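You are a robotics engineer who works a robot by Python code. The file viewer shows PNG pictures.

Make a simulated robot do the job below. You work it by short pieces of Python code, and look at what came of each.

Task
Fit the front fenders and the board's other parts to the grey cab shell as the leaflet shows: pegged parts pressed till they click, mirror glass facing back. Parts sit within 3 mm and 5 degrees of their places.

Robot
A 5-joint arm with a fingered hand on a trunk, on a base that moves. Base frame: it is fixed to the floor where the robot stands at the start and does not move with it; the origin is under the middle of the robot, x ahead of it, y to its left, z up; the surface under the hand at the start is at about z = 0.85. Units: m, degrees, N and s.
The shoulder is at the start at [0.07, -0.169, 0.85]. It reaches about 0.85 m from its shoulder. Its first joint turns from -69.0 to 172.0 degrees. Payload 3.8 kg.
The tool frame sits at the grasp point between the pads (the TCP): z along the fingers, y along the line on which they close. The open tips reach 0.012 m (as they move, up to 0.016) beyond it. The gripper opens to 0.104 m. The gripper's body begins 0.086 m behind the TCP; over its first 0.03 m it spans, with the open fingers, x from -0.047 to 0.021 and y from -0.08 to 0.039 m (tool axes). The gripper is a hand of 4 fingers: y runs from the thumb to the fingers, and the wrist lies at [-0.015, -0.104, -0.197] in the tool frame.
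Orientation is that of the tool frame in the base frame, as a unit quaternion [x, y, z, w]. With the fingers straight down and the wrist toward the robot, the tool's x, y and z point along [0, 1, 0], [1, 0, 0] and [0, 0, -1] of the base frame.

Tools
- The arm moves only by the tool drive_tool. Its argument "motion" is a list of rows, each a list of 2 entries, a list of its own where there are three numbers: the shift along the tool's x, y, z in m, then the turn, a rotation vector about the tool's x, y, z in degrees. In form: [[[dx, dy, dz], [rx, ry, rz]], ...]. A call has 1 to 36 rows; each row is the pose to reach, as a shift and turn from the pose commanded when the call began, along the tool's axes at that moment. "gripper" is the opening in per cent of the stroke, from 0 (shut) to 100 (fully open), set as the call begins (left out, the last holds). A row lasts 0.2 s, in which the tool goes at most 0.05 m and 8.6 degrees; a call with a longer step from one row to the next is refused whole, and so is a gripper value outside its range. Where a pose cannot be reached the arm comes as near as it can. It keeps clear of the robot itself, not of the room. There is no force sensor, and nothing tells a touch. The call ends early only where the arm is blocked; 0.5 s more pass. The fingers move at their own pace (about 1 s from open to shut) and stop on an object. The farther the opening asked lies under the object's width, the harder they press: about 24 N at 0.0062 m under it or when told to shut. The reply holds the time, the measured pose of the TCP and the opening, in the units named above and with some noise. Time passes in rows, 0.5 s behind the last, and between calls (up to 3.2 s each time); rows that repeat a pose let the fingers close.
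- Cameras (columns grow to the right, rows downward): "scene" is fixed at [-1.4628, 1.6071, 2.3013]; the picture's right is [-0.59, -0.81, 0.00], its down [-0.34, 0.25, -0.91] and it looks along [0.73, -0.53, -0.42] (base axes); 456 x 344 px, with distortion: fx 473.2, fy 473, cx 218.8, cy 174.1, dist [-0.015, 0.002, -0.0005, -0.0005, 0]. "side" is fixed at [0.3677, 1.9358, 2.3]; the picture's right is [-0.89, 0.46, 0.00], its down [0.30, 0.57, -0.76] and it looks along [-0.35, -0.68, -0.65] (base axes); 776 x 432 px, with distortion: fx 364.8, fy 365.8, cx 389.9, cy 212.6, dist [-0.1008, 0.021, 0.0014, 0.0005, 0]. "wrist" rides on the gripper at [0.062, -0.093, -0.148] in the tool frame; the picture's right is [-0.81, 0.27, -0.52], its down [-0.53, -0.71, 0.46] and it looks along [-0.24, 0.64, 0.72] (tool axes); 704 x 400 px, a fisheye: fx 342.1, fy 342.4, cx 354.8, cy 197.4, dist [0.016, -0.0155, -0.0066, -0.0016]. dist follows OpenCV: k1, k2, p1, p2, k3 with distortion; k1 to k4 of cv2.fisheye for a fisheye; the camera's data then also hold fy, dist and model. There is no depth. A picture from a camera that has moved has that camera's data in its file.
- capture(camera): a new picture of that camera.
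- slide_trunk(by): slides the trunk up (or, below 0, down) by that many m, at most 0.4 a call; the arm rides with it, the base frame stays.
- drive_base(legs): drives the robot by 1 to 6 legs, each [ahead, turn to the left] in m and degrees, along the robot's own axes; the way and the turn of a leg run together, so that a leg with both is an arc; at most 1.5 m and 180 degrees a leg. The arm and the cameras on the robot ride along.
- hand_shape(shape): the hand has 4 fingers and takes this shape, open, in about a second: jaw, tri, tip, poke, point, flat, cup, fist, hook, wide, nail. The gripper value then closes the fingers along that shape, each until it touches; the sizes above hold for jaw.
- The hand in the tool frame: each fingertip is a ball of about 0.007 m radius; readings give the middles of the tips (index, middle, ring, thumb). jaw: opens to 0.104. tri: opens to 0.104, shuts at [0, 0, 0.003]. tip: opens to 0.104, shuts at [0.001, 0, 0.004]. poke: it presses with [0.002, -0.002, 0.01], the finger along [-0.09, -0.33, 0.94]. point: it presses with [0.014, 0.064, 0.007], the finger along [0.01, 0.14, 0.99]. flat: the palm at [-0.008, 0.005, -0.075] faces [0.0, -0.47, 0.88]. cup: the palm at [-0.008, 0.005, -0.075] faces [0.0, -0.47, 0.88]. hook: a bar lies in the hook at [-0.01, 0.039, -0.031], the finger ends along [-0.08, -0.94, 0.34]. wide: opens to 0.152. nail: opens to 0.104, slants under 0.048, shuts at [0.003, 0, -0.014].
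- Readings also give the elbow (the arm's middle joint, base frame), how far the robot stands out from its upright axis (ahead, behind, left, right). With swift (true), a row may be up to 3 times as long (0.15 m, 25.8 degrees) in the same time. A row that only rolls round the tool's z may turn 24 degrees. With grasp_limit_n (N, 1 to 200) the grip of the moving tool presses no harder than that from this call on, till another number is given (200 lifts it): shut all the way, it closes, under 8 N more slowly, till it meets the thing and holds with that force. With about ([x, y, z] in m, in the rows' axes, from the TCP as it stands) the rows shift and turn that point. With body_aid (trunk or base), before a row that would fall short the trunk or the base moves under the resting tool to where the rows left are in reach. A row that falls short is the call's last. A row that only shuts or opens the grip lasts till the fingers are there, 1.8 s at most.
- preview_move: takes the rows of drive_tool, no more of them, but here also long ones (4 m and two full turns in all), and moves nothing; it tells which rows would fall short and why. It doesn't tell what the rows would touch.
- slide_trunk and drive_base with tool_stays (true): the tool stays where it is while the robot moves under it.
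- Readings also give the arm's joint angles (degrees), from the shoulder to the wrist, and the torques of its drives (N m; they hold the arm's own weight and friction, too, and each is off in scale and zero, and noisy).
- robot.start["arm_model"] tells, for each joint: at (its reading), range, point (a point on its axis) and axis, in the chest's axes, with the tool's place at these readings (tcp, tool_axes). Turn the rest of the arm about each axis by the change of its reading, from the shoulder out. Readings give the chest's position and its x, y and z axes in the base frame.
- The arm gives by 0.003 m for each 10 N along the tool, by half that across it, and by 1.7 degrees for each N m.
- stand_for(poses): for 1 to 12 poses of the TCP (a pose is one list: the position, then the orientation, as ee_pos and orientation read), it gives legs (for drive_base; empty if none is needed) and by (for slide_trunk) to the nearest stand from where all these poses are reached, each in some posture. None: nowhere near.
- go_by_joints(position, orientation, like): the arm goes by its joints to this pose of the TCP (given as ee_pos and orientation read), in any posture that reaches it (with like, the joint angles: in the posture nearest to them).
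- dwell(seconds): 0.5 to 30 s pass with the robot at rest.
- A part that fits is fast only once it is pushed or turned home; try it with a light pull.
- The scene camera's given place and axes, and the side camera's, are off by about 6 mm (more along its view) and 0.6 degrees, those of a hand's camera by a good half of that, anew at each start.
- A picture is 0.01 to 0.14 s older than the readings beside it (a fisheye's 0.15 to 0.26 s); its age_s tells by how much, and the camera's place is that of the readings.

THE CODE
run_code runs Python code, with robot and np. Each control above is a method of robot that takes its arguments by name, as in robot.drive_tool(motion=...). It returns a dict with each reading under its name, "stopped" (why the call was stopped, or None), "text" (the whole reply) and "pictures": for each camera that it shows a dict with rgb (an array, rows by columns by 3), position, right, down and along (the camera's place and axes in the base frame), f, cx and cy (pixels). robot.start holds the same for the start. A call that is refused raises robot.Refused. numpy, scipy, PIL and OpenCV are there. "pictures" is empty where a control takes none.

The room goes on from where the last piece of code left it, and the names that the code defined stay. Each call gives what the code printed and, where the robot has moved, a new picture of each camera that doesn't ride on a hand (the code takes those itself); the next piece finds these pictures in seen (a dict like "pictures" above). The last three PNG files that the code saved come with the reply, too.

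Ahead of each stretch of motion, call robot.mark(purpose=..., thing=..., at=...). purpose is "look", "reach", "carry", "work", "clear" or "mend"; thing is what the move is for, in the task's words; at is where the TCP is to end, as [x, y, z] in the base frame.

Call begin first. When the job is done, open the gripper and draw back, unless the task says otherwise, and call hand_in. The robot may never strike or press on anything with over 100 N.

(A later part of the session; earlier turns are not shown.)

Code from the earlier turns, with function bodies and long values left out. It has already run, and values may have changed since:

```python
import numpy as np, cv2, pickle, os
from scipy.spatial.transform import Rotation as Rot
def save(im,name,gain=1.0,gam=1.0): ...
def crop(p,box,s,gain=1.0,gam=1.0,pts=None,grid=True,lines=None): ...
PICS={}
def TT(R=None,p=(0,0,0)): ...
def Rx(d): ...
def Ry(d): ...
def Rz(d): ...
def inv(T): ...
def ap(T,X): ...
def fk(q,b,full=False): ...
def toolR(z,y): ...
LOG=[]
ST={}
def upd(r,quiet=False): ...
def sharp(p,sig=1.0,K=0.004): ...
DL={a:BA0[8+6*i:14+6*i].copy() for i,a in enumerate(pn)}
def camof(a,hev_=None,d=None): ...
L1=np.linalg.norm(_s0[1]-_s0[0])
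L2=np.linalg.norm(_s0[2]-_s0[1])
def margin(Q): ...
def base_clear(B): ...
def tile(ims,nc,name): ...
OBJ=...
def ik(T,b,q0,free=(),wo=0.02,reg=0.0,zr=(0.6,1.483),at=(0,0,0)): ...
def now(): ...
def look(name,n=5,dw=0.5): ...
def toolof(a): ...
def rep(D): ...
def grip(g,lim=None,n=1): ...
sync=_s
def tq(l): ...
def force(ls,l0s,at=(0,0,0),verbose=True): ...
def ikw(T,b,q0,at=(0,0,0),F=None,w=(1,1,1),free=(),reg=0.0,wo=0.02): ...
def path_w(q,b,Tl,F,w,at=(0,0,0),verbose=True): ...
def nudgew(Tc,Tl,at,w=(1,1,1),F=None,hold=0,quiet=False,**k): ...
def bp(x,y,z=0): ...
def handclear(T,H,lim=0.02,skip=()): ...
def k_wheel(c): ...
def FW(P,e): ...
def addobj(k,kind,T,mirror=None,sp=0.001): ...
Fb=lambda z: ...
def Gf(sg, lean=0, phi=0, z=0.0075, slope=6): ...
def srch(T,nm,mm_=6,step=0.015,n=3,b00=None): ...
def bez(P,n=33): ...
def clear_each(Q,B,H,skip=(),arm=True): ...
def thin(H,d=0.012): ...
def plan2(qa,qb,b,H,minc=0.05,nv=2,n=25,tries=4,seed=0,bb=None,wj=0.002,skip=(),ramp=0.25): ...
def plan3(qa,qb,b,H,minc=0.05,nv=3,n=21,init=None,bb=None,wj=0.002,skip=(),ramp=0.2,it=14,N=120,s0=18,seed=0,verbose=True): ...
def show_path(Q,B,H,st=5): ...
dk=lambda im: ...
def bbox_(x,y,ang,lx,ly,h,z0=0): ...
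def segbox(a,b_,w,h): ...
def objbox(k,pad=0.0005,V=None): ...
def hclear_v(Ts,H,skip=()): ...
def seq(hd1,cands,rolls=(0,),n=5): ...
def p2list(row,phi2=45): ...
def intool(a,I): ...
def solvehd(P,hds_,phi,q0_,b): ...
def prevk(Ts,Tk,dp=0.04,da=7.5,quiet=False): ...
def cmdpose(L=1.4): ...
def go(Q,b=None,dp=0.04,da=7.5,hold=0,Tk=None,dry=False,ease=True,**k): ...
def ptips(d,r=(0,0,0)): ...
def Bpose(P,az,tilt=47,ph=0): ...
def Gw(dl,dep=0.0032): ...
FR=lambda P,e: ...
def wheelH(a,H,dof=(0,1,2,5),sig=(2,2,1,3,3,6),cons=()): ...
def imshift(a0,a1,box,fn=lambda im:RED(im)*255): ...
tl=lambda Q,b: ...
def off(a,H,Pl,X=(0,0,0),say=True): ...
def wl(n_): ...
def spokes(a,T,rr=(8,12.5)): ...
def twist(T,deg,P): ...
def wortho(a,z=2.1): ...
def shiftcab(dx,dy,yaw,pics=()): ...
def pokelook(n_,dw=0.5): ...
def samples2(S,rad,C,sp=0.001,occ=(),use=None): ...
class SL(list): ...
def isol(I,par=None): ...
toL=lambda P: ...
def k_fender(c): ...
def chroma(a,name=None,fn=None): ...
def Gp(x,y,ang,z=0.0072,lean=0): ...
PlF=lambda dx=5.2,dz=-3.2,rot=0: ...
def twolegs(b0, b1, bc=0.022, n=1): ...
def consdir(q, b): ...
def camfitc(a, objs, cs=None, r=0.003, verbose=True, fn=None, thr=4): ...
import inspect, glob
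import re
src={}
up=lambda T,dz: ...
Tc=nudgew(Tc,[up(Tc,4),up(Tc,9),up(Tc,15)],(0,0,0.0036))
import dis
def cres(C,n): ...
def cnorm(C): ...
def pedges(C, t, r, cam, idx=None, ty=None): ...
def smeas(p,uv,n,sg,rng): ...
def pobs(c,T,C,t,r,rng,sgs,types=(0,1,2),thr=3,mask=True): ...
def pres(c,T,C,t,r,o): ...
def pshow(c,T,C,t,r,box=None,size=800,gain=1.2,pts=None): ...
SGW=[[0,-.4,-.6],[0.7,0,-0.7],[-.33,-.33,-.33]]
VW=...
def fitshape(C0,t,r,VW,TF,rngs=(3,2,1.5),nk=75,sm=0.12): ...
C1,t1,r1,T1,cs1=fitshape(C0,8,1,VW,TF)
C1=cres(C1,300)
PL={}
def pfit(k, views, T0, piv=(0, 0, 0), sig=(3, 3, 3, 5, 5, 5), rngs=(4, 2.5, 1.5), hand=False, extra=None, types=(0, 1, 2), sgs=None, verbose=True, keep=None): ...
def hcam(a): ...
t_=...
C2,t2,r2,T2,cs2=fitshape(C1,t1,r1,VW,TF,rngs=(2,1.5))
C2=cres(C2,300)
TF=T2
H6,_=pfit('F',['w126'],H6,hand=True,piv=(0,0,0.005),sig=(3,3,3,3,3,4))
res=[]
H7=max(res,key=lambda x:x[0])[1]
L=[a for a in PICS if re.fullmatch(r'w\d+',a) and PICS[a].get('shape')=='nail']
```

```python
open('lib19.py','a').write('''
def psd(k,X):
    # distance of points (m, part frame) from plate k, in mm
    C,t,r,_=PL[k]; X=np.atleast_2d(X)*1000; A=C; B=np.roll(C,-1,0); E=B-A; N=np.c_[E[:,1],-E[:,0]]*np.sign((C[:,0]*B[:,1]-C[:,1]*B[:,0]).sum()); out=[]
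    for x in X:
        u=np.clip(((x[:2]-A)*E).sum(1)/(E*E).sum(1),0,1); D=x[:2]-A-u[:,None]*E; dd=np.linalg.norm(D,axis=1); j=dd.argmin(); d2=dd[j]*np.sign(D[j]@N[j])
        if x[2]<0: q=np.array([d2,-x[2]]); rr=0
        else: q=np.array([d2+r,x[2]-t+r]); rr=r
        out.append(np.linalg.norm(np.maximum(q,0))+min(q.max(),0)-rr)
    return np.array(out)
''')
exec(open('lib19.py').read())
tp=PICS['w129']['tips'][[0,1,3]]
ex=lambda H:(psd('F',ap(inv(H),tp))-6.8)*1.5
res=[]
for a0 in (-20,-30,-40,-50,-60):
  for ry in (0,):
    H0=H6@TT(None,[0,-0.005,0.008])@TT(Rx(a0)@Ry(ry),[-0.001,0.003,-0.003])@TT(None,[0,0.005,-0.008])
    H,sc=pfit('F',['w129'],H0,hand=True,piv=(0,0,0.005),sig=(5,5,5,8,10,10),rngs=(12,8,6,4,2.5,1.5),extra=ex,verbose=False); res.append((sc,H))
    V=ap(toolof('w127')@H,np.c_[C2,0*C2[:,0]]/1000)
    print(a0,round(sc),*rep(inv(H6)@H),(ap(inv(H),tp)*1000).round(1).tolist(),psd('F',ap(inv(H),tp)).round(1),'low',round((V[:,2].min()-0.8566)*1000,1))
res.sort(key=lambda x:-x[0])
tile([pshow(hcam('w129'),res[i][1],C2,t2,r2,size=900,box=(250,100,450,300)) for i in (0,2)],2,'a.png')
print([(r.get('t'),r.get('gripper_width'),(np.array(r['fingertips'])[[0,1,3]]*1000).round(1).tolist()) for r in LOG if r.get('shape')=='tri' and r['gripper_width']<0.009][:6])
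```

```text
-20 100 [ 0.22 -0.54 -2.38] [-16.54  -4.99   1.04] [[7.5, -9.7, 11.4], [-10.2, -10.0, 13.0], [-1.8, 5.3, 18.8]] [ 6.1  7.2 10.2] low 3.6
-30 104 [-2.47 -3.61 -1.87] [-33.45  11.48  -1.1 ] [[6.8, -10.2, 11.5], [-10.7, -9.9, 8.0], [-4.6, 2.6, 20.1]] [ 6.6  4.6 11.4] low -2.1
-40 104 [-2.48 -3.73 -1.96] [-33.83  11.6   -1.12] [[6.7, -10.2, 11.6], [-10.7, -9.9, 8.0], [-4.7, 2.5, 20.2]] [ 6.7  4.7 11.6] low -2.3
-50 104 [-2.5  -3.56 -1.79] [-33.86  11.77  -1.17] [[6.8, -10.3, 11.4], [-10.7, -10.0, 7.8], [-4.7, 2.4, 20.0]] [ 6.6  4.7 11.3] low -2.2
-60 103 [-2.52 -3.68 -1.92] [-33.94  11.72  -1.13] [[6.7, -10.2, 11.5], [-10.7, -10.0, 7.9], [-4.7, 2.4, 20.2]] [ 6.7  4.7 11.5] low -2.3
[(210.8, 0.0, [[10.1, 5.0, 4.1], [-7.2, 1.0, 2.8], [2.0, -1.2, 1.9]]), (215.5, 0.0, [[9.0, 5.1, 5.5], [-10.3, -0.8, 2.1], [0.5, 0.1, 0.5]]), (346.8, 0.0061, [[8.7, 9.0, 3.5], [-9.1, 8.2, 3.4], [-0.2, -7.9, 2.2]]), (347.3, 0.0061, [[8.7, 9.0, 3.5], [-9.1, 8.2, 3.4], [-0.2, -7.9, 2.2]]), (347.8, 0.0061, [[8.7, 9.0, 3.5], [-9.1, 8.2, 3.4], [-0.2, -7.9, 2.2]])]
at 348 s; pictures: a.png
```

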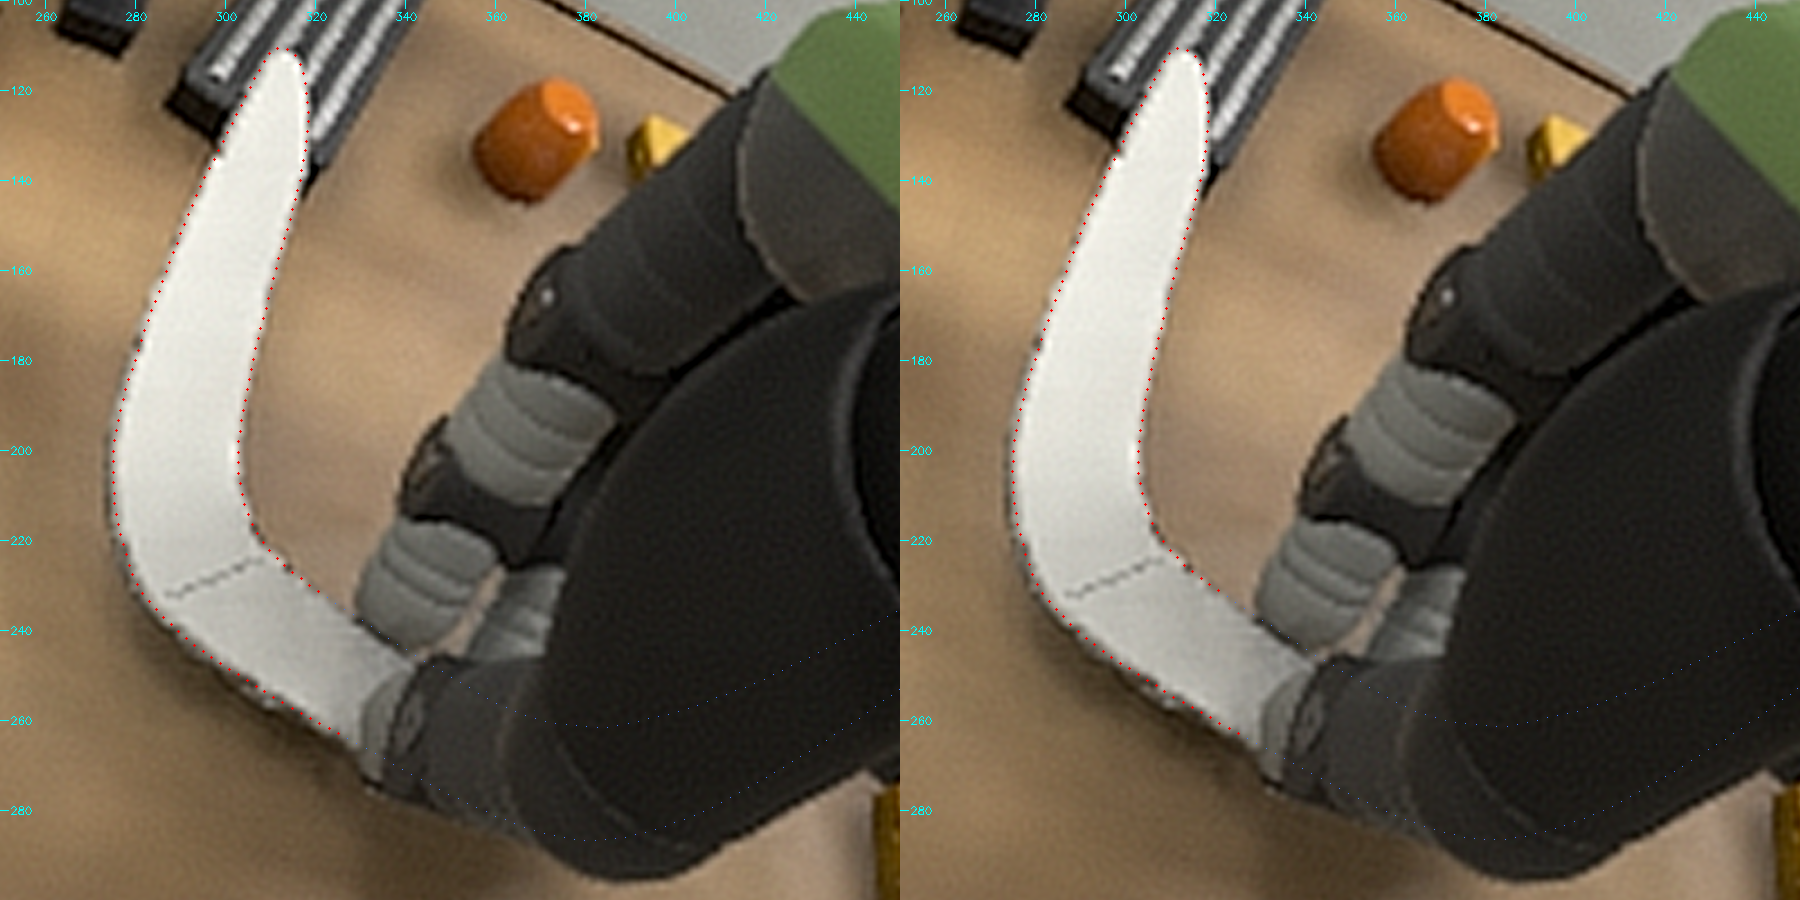

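```python
seen_=set()
for r in LOG:
    if r.get('shape')=='tri':
        t=np.array(r['fingertips'])*1000; key=(round(r['gripper_width']*1000),round(t[0,1]-t[3,1]))
        if key in seen_ or r['gripper_width']>0.05: continue
        seen_.add(key); print(r['t'],r['gripper_width'],'dist %.1f'%((t[0,1]+t[1,1])/2-t[3,1]),t[[0,1,3]].round(1).tolist())
for r in LOG[-11:]: print(r['t'],r['ee_pos'],r['orientation'],r['gripper_width'],tq(r),r['joint angles'])
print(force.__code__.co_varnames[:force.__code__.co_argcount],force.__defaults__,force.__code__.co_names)
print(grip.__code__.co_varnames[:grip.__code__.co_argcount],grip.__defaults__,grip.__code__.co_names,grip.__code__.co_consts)
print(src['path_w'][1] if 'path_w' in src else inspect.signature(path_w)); print(src['ik'][1]); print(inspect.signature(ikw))
```

```text
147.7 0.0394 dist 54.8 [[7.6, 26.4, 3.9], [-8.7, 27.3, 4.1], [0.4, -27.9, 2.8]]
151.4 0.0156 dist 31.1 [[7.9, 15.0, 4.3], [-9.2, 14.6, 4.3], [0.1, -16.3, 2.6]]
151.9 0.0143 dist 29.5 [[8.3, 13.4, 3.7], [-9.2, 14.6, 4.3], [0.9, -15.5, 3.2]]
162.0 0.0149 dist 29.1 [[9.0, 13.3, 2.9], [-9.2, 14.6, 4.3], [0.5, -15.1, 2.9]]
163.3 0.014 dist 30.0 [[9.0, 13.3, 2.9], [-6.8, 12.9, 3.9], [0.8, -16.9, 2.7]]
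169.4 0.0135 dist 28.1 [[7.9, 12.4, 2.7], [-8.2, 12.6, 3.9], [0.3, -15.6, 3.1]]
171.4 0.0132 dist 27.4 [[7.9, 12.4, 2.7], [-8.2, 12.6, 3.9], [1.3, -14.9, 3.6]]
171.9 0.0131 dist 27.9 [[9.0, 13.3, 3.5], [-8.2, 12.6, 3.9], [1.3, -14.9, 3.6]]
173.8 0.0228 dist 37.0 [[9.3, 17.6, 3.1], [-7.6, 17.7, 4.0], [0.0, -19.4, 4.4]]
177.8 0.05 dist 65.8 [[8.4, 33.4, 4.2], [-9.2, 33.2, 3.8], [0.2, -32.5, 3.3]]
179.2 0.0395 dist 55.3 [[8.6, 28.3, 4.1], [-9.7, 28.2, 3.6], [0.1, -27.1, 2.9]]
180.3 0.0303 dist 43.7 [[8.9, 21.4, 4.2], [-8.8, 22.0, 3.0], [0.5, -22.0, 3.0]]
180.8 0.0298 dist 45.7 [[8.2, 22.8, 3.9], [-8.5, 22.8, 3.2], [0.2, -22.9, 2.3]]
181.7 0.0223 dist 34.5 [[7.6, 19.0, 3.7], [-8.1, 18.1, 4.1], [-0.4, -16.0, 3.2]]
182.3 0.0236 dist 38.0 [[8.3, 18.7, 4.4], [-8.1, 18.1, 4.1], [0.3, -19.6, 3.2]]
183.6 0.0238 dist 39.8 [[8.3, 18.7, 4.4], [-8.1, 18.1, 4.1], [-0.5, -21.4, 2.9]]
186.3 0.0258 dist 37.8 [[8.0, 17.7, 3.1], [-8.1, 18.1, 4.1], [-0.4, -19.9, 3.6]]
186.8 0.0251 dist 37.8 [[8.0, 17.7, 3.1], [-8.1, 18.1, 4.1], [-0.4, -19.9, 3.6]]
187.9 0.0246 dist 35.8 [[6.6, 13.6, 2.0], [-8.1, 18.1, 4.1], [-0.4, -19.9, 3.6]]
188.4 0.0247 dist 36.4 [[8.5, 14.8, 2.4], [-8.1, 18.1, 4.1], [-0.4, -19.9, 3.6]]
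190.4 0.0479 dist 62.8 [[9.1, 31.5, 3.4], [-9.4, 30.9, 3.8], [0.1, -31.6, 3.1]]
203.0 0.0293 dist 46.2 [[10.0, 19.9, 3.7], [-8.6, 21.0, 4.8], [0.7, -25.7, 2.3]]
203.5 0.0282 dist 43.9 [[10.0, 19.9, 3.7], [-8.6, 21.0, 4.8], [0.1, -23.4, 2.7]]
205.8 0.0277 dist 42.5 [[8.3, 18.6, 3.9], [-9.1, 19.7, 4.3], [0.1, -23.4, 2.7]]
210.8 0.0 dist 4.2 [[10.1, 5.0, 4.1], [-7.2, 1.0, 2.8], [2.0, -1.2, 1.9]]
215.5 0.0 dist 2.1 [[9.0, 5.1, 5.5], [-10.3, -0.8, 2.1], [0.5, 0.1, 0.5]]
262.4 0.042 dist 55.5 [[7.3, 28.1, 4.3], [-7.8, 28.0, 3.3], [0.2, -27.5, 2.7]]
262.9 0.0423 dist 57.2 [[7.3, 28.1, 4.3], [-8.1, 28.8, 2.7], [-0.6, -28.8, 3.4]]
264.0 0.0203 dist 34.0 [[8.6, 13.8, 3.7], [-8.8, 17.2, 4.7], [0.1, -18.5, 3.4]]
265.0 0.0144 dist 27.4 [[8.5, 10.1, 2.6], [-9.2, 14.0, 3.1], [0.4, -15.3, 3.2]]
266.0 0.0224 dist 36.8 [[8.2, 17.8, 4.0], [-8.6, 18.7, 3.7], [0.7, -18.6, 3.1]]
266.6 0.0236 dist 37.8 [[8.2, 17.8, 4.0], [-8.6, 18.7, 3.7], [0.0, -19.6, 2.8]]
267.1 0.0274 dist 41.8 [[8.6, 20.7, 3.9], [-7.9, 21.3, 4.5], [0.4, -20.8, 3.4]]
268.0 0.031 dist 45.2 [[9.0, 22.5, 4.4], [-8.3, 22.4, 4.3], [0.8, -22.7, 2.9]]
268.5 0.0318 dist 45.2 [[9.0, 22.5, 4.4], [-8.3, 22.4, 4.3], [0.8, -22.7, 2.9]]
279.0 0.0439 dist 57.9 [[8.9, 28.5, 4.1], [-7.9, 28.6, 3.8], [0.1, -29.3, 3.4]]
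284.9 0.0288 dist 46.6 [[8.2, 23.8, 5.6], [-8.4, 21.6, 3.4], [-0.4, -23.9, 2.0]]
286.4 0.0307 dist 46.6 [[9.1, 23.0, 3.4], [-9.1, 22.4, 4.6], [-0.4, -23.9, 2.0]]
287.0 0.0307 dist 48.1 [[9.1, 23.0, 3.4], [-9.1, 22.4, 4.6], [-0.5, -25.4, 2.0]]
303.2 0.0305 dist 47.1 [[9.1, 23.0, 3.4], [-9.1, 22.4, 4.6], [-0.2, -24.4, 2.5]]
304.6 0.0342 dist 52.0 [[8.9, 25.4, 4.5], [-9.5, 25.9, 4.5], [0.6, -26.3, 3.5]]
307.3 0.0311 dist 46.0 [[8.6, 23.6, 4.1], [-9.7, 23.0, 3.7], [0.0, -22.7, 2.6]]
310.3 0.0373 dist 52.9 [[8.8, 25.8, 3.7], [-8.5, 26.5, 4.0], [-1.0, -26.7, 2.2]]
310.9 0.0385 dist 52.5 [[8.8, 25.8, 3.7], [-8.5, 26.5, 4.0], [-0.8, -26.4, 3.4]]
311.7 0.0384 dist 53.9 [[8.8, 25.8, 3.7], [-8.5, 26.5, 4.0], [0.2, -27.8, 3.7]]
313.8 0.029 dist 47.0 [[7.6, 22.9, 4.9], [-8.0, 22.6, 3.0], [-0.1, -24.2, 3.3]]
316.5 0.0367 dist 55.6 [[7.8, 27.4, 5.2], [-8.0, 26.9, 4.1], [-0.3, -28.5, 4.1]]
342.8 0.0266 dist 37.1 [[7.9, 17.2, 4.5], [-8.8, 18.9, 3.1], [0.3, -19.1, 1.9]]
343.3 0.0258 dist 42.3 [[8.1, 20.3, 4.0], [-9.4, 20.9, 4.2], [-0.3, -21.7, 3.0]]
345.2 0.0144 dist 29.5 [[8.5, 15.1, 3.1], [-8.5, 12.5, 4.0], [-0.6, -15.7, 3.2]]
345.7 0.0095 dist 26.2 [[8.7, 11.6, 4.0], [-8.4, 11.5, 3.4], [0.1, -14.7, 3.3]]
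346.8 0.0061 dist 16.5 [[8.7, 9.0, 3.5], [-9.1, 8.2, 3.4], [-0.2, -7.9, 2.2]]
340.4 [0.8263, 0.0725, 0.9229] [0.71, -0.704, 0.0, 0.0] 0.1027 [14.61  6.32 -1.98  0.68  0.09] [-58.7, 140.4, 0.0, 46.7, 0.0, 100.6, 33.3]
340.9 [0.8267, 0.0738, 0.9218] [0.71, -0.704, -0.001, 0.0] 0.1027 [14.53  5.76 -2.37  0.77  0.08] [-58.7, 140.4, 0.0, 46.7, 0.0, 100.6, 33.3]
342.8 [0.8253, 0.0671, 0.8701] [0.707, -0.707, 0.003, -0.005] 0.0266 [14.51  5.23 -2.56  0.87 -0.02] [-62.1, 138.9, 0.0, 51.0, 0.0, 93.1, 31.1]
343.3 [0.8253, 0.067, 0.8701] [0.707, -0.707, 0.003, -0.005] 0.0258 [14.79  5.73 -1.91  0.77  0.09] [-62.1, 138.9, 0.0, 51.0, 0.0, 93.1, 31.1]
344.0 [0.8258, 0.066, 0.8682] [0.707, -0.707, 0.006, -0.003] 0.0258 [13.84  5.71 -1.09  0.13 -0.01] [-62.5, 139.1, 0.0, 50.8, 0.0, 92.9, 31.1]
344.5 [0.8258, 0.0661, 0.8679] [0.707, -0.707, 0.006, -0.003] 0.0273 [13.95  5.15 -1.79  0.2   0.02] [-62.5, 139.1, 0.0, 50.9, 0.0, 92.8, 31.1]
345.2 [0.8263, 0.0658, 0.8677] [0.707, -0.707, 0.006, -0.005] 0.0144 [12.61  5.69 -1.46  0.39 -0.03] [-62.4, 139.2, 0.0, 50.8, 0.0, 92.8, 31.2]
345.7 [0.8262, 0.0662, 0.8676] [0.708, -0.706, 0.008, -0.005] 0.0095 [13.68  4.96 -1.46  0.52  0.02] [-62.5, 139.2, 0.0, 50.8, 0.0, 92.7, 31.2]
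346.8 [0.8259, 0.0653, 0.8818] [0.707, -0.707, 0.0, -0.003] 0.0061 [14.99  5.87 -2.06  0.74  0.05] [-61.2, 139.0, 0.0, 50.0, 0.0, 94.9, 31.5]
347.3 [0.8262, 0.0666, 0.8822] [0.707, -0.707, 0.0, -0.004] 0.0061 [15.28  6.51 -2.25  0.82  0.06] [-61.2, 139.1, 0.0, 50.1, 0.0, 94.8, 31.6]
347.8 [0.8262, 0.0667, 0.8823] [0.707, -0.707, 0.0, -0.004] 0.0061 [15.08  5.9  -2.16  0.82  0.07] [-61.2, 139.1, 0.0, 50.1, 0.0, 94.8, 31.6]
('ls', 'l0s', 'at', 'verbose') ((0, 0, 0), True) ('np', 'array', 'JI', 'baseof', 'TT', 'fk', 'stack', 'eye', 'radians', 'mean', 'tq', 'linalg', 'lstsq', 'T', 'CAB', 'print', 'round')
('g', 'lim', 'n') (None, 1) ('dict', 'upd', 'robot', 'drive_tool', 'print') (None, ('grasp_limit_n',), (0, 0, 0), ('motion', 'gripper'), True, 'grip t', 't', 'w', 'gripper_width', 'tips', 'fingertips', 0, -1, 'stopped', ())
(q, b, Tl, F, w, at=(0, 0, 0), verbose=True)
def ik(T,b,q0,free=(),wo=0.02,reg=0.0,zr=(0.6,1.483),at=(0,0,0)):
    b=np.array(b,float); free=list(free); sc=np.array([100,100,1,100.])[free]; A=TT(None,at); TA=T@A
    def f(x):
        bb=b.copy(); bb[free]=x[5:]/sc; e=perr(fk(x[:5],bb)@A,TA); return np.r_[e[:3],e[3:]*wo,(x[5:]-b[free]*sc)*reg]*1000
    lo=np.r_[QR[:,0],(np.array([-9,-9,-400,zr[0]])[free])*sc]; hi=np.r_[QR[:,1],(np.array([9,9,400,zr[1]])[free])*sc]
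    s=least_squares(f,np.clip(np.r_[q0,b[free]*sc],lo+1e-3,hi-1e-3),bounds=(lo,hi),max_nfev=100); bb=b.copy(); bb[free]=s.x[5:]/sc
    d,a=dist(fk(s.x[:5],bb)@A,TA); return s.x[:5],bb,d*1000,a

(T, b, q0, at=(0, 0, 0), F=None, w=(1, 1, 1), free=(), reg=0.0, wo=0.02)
at 348 s; pictures: none, as the robot has not moved
```

```python
robot.mark(purpose='mend',thing='front fender (right)',at=[float(x) for x in up(Tc,-5)[:3,3]])
Tc=nudgew(Tc,[up(Tc,-3),up(Tc,-5)],(0,0,0.0036))
grip(27)
look('w130')
camfitc('w130',['panel','roof','grille','hl2'])
tile([crop(sharp(camof('w130')),(230,80,480,330),3.6,1.2,0.85),pshow(camof('w130'),TF['F1'],C2,t2,r2,size=900,box=(230,80,480,330))],2,'a.png')
```

```text
end q [-2.3 17.3  2.  27.2 43.3] mm 0.01 deg [ 3.87  6.61 26.7 ]
nudge t 348.8 None w 0.0061 tq [14.97  6.74 -2.47  0.84  0.03] []
grip t 350.1 w 0.0293 tips [0.0089, 0.0225, 0.004] [0.0001, -0.0221, 0.003] None
  panel  w130c:18/0.25
  roof  w130c:324/0.41
  grille  w130c:195/0.29
  hl2  w130c:23/0.56
  cam w130c [ 0.1 -2.   0.6 -1.  -1.3 -2.1]
at 351 s; pictures: scene, side, a.png
```

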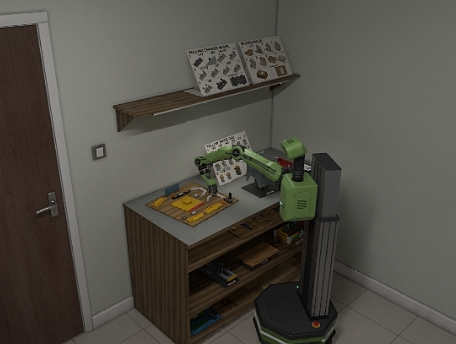

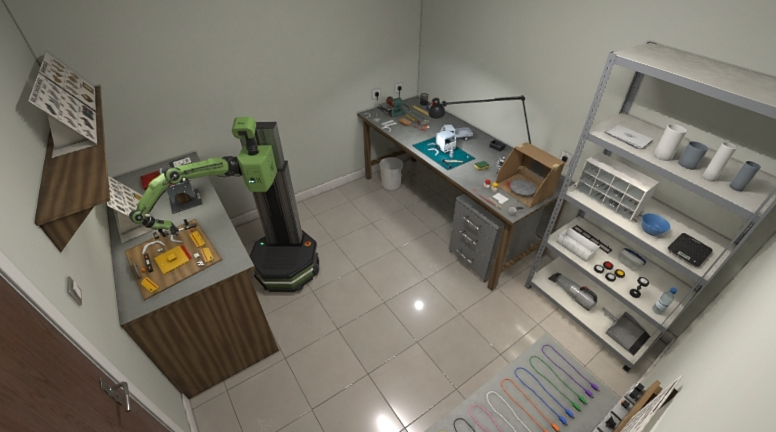

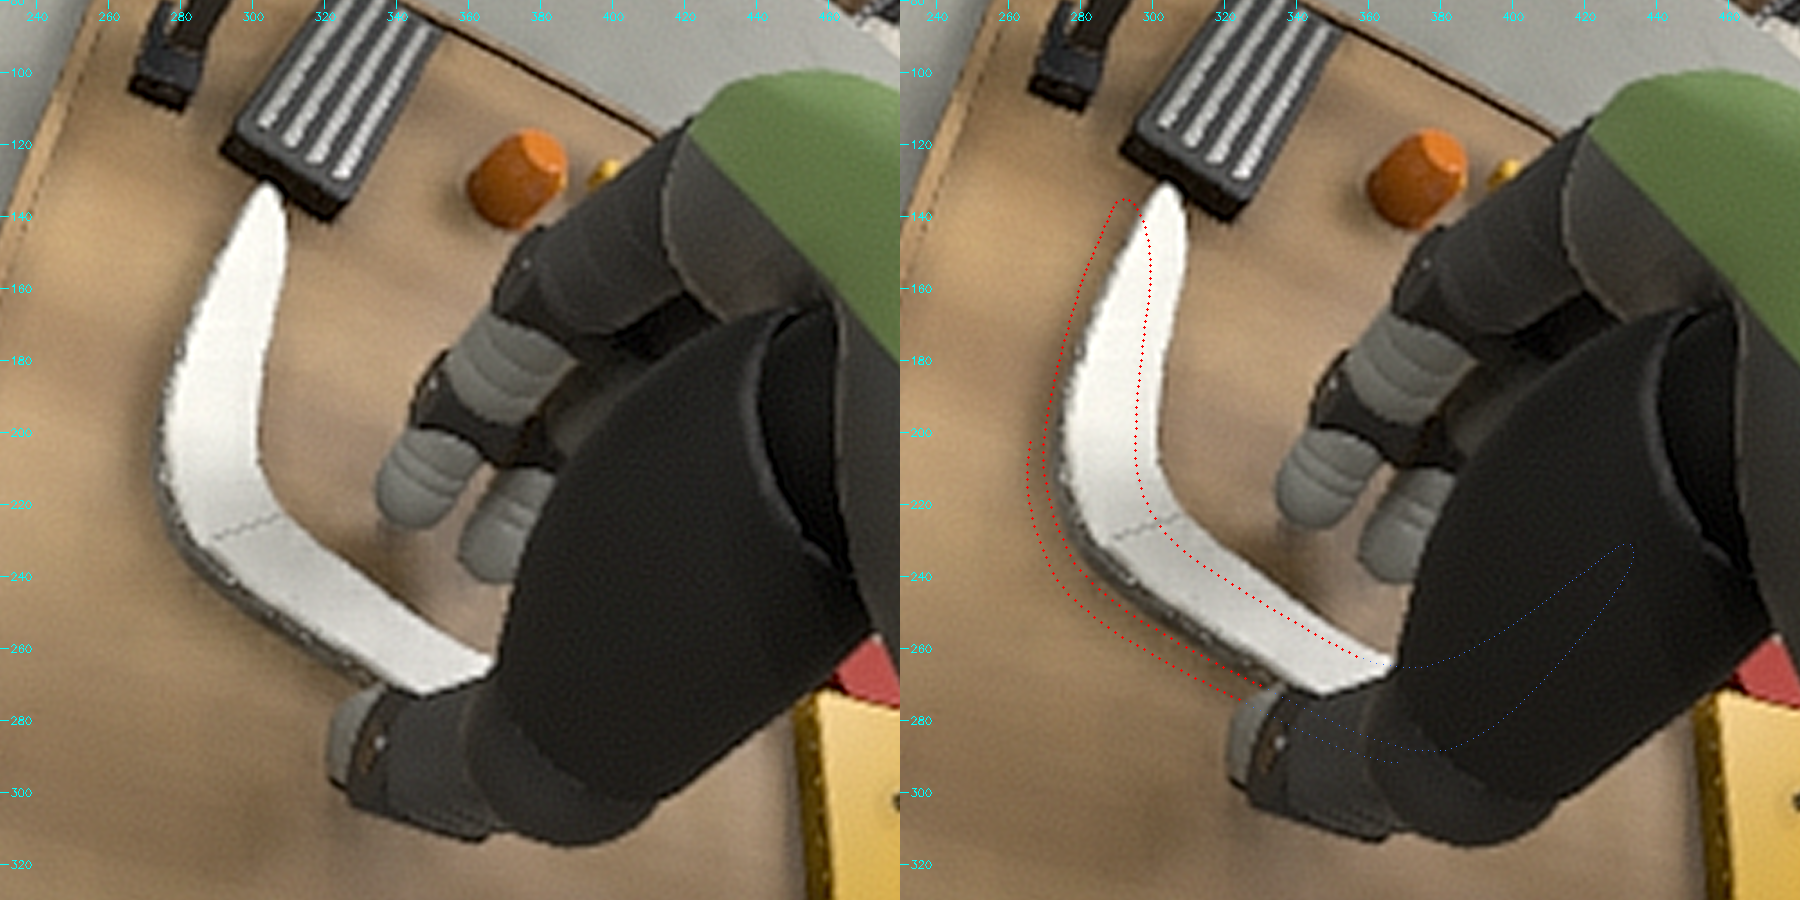

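```python
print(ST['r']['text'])
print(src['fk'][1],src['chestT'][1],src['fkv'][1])
import types
used=set()
def names(c):
    s=set(c.co_names)
    for k in c.co_consts:
        if isinstance(k,types.CodeType): s|=names(k)
    return s
for n,f in list(globals().items()):
    if isinstance(f,types.FunctionType) and f.__globals__ is globals():
        for m in names(f.__code__):
            if m in ['C0','C1','C2','T1','T2','t1','t2','r1','r2','S','L','H','I','Ii','Oo','kp','MIR','VW','TF','PL','H6','H7','tp','ex','res','out','cand','t','r','a','k','d','c','V','X','P','T','T0','Tw','m','h','v','uv','ims','src','up','key','cs1','cs2','rad','keep','f','n','sc','a0','ry','t_','I_','Ih','SGW','cres','cnorm','smeas','pobs','pres','pshow','pfit','hcam','psd','pedges','least_squares','vl','x']: used.add((m,n))
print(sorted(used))
```

```text
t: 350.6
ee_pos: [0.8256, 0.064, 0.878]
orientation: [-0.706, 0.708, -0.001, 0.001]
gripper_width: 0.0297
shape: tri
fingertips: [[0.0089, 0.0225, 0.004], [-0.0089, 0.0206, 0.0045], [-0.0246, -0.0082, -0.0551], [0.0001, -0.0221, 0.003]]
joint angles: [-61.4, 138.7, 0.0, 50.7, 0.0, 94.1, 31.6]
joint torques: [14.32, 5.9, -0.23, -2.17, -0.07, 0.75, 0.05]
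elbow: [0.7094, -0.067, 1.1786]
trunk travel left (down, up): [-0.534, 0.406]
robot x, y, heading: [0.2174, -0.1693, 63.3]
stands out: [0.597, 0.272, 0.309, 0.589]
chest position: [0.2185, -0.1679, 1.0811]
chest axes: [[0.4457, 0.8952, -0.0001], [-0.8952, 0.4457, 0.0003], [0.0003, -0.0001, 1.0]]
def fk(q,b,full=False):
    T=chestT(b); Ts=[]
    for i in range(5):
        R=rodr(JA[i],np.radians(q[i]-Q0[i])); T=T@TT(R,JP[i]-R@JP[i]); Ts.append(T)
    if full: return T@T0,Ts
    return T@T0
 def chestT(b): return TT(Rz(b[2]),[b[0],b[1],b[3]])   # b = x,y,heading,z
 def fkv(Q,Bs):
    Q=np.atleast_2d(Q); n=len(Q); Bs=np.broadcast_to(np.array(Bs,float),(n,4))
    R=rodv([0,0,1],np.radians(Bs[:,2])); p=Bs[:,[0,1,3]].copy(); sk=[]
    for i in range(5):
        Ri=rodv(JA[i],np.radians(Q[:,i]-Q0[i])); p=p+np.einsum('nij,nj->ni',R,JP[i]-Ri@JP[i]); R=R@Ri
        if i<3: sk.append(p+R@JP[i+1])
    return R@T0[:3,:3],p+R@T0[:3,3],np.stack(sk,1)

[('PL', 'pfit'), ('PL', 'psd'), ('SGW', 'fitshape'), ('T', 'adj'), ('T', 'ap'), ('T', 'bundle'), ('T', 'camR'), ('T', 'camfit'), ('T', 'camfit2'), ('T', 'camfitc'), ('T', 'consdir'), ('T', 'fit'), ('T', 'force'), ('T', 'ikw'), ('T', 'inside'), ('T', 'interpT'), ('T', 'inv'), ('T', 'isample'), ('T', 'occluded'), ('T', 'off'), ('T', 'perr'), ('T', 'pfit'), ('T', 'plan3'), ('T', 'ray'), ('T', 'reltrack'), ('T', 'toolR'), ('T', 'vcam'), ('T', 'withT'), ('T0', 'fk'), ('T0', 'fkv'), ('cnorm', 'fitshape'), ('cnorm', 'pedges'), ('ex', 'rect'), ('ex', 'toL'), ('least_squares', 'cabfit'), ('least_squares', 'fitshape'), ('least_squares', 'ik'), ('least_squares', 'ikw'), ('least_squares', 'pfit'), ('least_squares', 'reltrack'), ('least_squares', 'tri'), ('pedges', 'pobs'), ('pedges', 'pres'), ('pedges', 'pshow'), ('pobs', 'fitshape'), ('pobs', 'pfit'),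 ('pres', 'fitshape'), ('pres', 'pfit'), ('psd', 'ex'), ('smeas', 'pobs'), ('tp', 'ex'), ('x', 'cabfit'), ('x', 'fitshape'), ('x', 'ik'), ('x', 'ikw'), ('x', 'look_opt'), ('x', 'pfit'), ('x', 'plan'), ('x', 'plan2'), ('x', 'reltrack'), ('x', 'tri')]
at 351 s; pictures: none, as the robot has not moved
```

```python
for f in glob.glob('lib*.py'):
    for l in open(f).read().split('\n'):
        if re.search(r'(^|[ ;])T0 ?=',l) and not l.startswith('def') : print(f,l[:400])
print(robot.start['arm_model'])
G_=set()
import builtins
for n,f in list(globals().items()):
    if isinstance(f,types.FunctionType) and f.__globals__ is globals():
        def gl(c):
            s={i.argval for i in dis.get_instructions(c) if i.opname=='LOAD_GLOBAL'}
            for k in c.co_consts:
                if isinstance(k,types.CodeType): s|=gl(k)
            return s
        G_|={m for m in gl(f.__code__) if m in globals() and not callable(globals()[m]) and not isinstance(globals()[m],types.ModuleType)}
print(sorted(G_))
```

```text
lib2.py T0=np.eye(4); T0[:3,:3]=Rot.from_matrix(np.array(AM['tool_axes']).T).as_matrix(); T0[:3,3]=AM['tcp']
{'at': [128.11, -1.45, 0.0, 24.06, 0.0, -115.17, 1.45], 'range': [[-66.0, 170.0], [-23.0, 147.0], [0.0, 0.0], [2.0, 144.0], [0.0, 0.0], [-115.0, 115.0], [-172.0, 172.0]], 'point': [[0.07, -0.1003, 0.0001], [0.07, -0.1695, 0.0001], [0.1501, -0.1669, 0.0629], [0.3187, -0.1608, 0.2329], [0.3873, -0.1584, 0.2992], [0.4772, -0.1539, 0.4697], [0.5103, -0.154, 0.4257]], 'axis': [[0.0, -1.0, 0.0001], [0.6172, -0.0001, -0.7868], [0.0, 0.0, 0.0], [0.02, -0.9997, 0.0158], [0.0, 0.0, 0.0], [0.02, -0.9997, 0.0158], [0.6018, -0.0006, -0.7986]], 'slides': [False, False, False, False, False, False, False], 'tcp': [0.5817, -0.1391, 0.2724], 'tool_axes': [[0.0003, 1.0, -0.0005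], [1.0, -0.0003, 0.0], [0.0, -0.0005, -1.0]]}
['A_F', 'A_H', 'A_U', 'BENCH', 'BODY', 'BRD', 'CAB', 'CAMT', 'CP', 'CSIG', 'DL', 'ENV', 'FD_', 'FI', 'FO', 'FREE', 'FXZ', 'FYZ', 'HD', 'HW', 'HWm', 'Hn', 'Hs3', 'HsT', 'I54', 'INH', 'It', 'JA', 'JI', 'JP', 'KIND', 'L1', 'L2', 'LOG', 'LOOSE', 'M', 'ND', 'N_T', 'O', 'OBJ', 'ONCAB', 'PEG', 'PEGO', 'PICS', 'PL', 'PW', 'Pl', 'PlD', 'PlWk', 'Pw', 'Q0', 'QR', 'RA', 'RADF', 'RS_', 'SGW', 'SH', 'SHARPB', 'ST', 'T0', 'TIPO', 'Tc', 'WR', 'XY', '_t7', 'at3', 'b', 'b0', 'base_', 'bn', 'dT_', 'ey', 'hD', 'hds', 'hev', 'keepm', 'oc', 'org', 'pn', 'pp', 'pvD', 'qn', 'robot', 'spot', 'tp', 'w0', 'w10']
at 351 s; pictures: none, as the robot has not moved
```

```python
AM=robot.start['arm_model']
T0=np.eye(4); T0[:3,:3]=Rot.from_matrix(np.array(AM['tool_axes']).T).as_matrix(); T0[:3,3]=AM['tcp']
import copy
GUARD={k:copy.deepcopy(globals()[k]) for k in ['A_F','A_H','A_U','BENCH','BODY','BRD','CAMT','JA','JI','JP','L1','L2','Q0','QR','RA','RS_','SH','T0','WR','hev','HW','TIPO','HD']}
def guard():
    for k,v in GUARD.items():
        try: same=np.array_equal(np.array(globals()[k],float),np.array(v,float))
        except Exception: same=True
        if not same: print('RESTORED',k); globals()[k]=copy.deepcopy(v)
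print(rep(inv(fk(ST['q'],ST['b']))@ST['T']), ST['q'], ST['b'], ST['bb'])
print({k:np.shape(globals()[k]) if not isinstance(globals()[k],dict) else 'dict' for k in ['M','O','A_F','A_H','A_U','L1','L2','RA','SH','WR','HW','HD','TIPO'] if not isinstance(globals()[k],list)}, L1,L2)
Tc=cmdpose(); print(rep(inv(Tc)@ST['T']))
TF['F1'],_=pfit('F',['w130'],TF['F1']@TT(Rz(-4),[-0.002,-0.003,0]),sig=(4,4,0,0,0,5),rngs=(6,4,2.5,1.5))
Hh,_=pfit('F',['w130'],inv(toolof('w130'))@TF['F1'],hand=True,sig=(4,4,4,1,1,5),rngs=(2.5,1.5))
print('tips in fender',(ap(inv(TF['F1']),ap(toolof('w130'),PICS['w130']['tips'][[0,1,3]]))*1000).round(1).tolist(), (ap(inv(Hh),PICS['w130']['tips'][[0,1,3]])*1000).round(1).tolist())
print(rep(inv(toolof('w130'))@TF['F1']),rep(Hh))
save(pshow(camof('w130'),TF['F1'],C2,t2,r2,size=900,box=(230,100,430,300)),'a.png')
```

```text
(array([ 0.46,  0.37, -1.55]), array([ 0.03,  0.1 , -0.18])) [-61.4 138.7  50.7  94.1  31.6] [ 0.2185 -0.1679 63.5323  1.0811] [ 0.218  -0.168  63.5323  1.0811]
{'M': (400, 704), 'O': (3,), 'A_F': (), 'A_H': (), 'A_U': (), 'L1': (), 'L2': (), 'RA': (3,), 'SH': (3,), 'WR': (3,), 'HW': (4, 4), 'HD': (4, 4)} 0.34076857249458903 0.2850335068022706
(array([ 2.01,  1.46, -0.99]), array([ 0.46, -0.  , -0.19]))
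 pfit F ['w130'] n 209 med 0.22 score 168 d [ 2.56 -0.57 -1.08] sd [0.14 0.07 0.17]
 pfit F ['w130'] n 210 med 0.20 score 176 d [-0.04 -1.82 -2.84 -0.58 -0.48  0.13] sd [0.17 0.73 1.07 0.55 0.41 0.24]
tips in fender [[9.4, -18.7, 16.8], [-8.5, -18.6, 16.3], [-3.7, 24.8, 17.9]] [[9.6, -17.1, 19.4], [-8.3, -16.9, 19.1], [-3.5, 26.4, 21.0]]
(array([ 1.43,  2.98, 20.84]), array([179.63,   8.86,  -0.24])) (array([ 1.21,  4.8 , 23.67]), array([179.03,   8.63,  -0.94]))
at 351 s; pictures: scene, side, a.png
```

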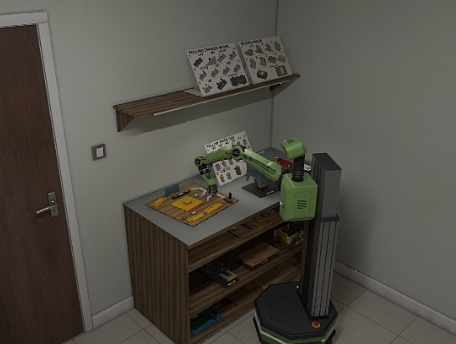

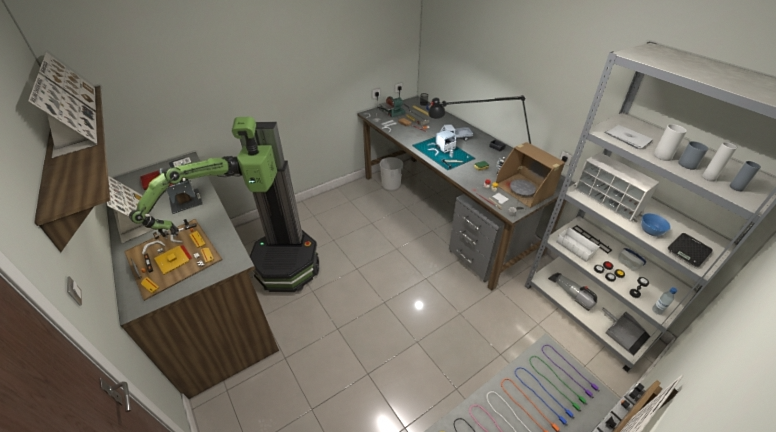

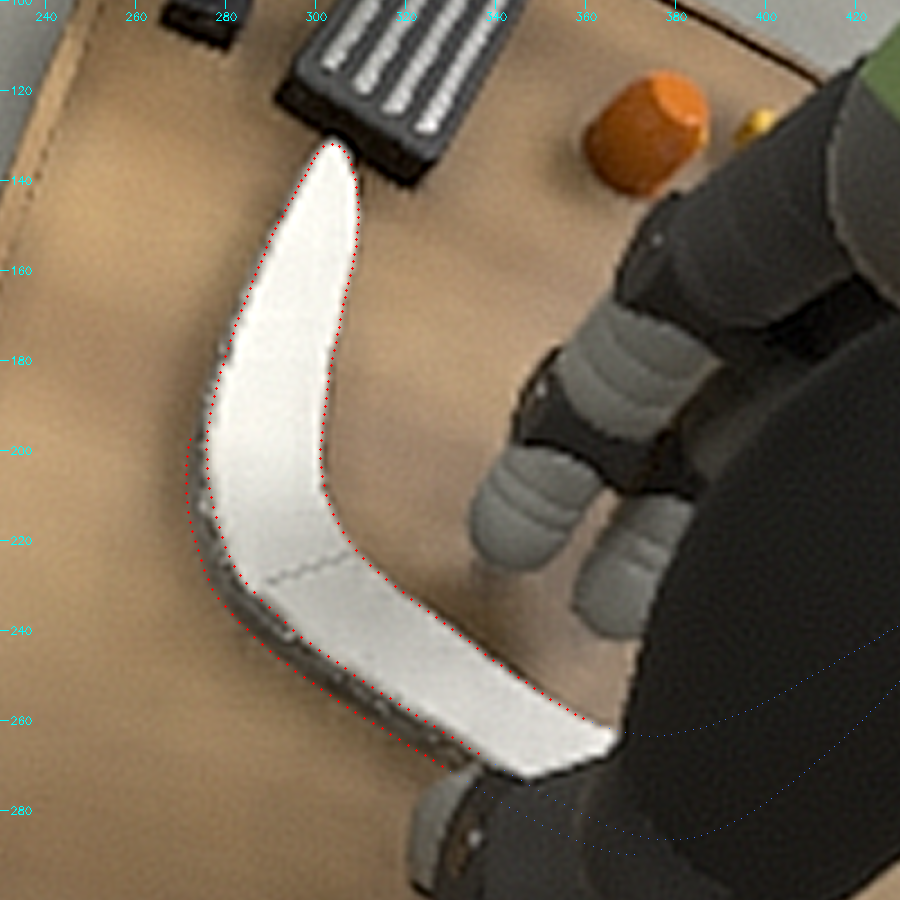

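```python
guard()
OBJ['F1']['T']=TF['F1'].copy()
AT=np.array([0,0,0.0036])
def Gq(x,y,ang,z,tx=0,lean=0): return TT(Rz(ang)@toolR([0,0,-1],[0,1,0])@Ry(lean)@Rx(tx),[x/1000,y/1000,z/1000])@TT(None,-AT)
Gt=TF['F1']@Gq(-3,1.4,181.3,7.3,tx=-1.5)
print('thumb/finger z',(ap(inv(TF['F1'])@Gt,np.array([[0.0086,0.014,0.004],[0,-0.014,0.003]]))*1000).round(1))
dT_=Tc@inv(toolof('w130')); print(rep(dT_)[1],(ap(dT_,Tc[:3,3])-Tc[:3,3])*1000)
Tl=[dT_@up(Gt,z) for z in (7,3,0,-2,-3.5)]
q0=ik(Tc,ST['bb'],ST['q'],at=AT)[0]; Qs=path_w(q0,ST['bb'],Tl,TF['F1'],(1,1,1),at=AT)
print((ap(inv(TF['F1'])@inv(dT_)@fk(Qs[2],ST['bb']),np.array([[0.0086,0.014,0.004],[-0.0086,0.014,0.004],[0,-0.014,0.003]]))*1000).round(1))
```

```text
thumb/finger z [[  5.9 -12.4   7.3]
 [ -3.3  15.4   7.5]]
[-0.14  0.46 -0.15] [ 1.4112  4.2159 -0.4897]
end q [-60.7 138.2  53.9  88.8  34.8] mm 0.00 deg [3.94 0.23 0.64]
[[  6.1 -12.3   9.4]
 [-11.1 -12.9   9.4]
 [ -3.5  15.4  11.4]]
at 351 s; pictures: none, as the robot has not moved
```

```python
tp3=np.array([[0.0086,0.014,0.0038],[-0.0086,0.014,0.0038],[0,-0.014,0.003]])
for tx in (-1.5,-2.5):
    Gt=TF['F1']@Gq(-3,1.4,181.3,7.3,tx=tx)
    for fr in ([2],[3]):
        q,b_,d,a=ik(dT_@Gt,ST['bb'],q0,free=fr,at=AT); print(tx,fr,q.round(1),b_.round(4),round(d,2),round(a,2),margin(q), (ap(inv(TF['F1'])@inv(dT_)@fk(q,b_),tp3)[:,2]*1000).round(1))
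for ang in (181.3,184,186.5):
    Gt=TF['F1']@Gq(-3,1.4,ang,7.3,tx=-1.5); q=ikw(dT_@Gt,ST['bb'],q0,at=AT,F=TF['F1'],w=(1,1,3))[0]; print(ang,(ap(inv(TF['F1'])@inv(dT_)@fk(q,ST['bb']),tp3)*1000).round(1).tolist())
```

```text
-1.5 [2] [-60.9 132.8  50.3  94.1  34.8] [ 0.218  -0.168  66.9942  1.0811] 0.0 0.0 [5.0504] [7.5 7.5 7.5]
-1.5 [3] [-53.  139.3  46.3 104.2  40. ] [ 0.218  -0.168  63.5323  0.9801] 0.03 1.19 [7.7337] [7.2 7.2 7.8]
-2.5 [2] [-61.1 131.4  49.3  95.4  34.6] [ 0.218  -0.168  67.9488  1.0811] 0.0 0.0 [4.8606] [7.7 7.7 7.3]
-2.5 [3] [-53.  139.3  46.3 104.2  39.9] [ 0.218  -0.168  63.5323  0.9801] 0.06 2.17 [7.7342] [7.2 7.2 7.8]
181.3 [[5.9, -12.4, 6.5], [-11.3, -12.8, 6.6], [-3.3, 15.4, 8.5]]
184 [[6.6, -11.9, 6.6], [-10.6, -13.2, 6.6], [-4.0, 15.3, 8.4]]
186.5 [[7.1, -11.5, 6.8], [-9.9, -13.5, 6.7], [-4.6, 15.3, 8.2]]
at 351 s; pictures: none, as the robot has not moved
```

```python
print(base_clear(np.array([[0.218,-0.168,67.5,1.081]])))
Gt=TF['F1']@Gq(-3,1.4,181.3,7.3,tx=-2)
robot.mark(purpose='mend',thing='front fender (right)',at=[float(x) for x in Gt[:3,3]])
r=upd(robot.drive_base(legs=[[0,4.0]],tool_stays=True)); print(r['stopped'],r['t'],ST['b'],ST['q'],r['ee_pos'])
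look('w131'); camfitc('w131',['panel','roof','grille','hl2'],verbose=False)
Tw_,_=pfit('F',['w131'],TF['F1'],sig=(4,4,0,0,0,2),rngs=(4,2.5,1.5))
print('tips in fender',(ap(inv(Tw_)@toolof('w131'),PICS['w131']['tips'][[0,1,3]])*1000).round(1).tolist(),(DL['w131']*1000).round(1))
Tc=cmdpose(); print('cmd-meas',(Tc[:3,3]-now()[:3,3])*1000,(Tc[:3,3]-toolof('w131')[:3,3])*1000)
q,b_,T_=sync(); print(q,b_)
```

```text
[0.0333]
t 351.0 stop None tcp [0.8256, 0.064, 0.8779] q [-61.4 138.7  50.7  94.1  31.6] b [ 0.2185 -0.1679 63.5323  1.0811] w 0.0297 tq [14.39  6.05 -2.1   0.76  0.04]
    cut short : leg 1
None 351.0 [ 0.2185 -0.1679 63.5323  1.0811] [-61.4 138.7  50.7  94.1  31.6] [0.8256, 0.064, 0.8779]
 pfit F ['w131'] n 210 med 0.20 score 173 d [-0.05 -0.06  0.02] sd [0.14 0.07 0.17]
tips in fender [[9.4, -18.6, 16.9], [-8.5, -18.5, 16.5], [-3.7, 24.9, 18.0]] [-0.  -1.9  0.5 -0.7 -0.6 -2.5]
cmd-meas [-1.2767  1.8415 -0.1759] [ 0.3067  2.713  -0.6097]
[-61.5551 138.6558  50.2513  94.5527  31.3798] [ 0.2185 -0.1679 63.4421  1.0811]
at 352 s; pictures: scene, side
```

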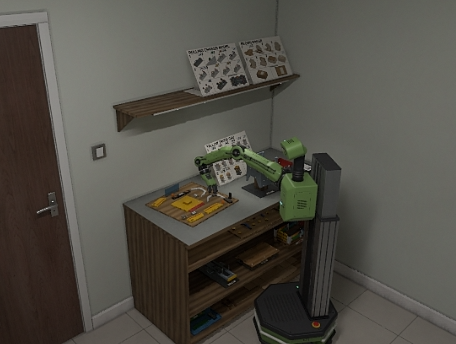

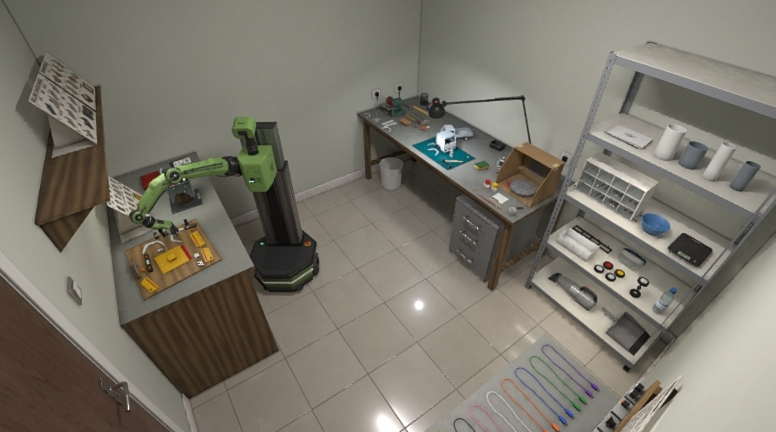

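```python
b_=ST['b'].copy(); bn_=b_.copy(); bn_[2]+=4.0
qh,_,d,a=ik(up(Gt,22),bn_,[-61,132,50,95,35],at=AT); print(qh,d,a)
q0=ik(Tc,b_,ST['q'],at=AT)[0]; q1=ikw(up(Tc,14),b_,q0,at=AT)[0]
Q=bez(np.array([q0,q1,q1,qh]),15)
print([ (ap(fk(q,b_),AT)*1000).round(0).tolist() for q in Q[::2]])
Tc=go(Q,b_,dp=0.02,Tk=Tc)
r=upd(robot.drive_base(legs=[[0,4.0]])); 
look('w132'); camfitc('w132',['panel','roof','grille','hl2'],verbose=False)
Tw_,_=pfit('F',['w132'],TF['F1'],sig=(4,4,0,0,0,2),rngs=(4,2.5,1.5))
print('tips in fender',(ap(inv(Tw_)@toolof('w132'),PICS['w132']['tips'][[0,1,3]])*1000).round(1).tolist(),(DL['w132']*1000).round(1))
Tc=cmdpose(); print('cmd-meas',(Tc[:3,3]-now()[:3,3])*1000,(Tc[:3,3]-toolof('w132')[:3,3])*1000)
q,b_,T_=sync(); print(q,b_)
save(pshow(camof('w132'),Tw_,C2,t2,r2,size=800,box=(230,100,430,300)),'a.png')
```

```text
[-59.2324 131.571   48.2679  99.2127  35.7128] 0.07100654537901999 2.5975667811776284
[[826.0, 65.0, 873.0], [826.0, 64.0, 879.0], [826.0, 64.0, 882.0], [827.0, 61.0, 885.0], [829.0, 56.0, 886.0], [831.0, 49.0, 887.0], [835.0, 37.0, 887.0], [839.0, 20.0, 886.0]]
rows 4 t 352.9 None q [-59.5 131.6  48.3  99.   35.5] w 0.0297 tq [13.53  6.87 -2.    0.78  0.03] err [-0.07  1.13  1.38] []
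t 354.3 stop None tcp [0.8259, 0.062, 0.8873] q [-59.4 131.6  48.3  99.1  35.5] b [ 0.2186 -0.1681 67.4921  1.0811] w 0.0295 tq [13.56  7.39 -1.69  0.87  0.06]
 pfit F ['w132'] n 203 med 0.18 score 171 d [-0.15  0.37  0.17] sd [0.16 0.08 0.18]
tips in fender [[9.6, -21.0, 30.0], [-8.2, -19.5, 29.3], [-0.0, 23.4, 27.4]] [ 0.2 -1.7  1.1 -0.6 -1.7 -2.2]
cmd-meas [-1.8962  2.4077 -0.2227] [-0.0332  2.8809 -0.3445]
[-59.5823 131.4384  47.7823  99.5875  35.3115] [ 0.2186 -0.1679 67.4497  1.0811]
at 355 s; pictures: scene, side, a.png
```

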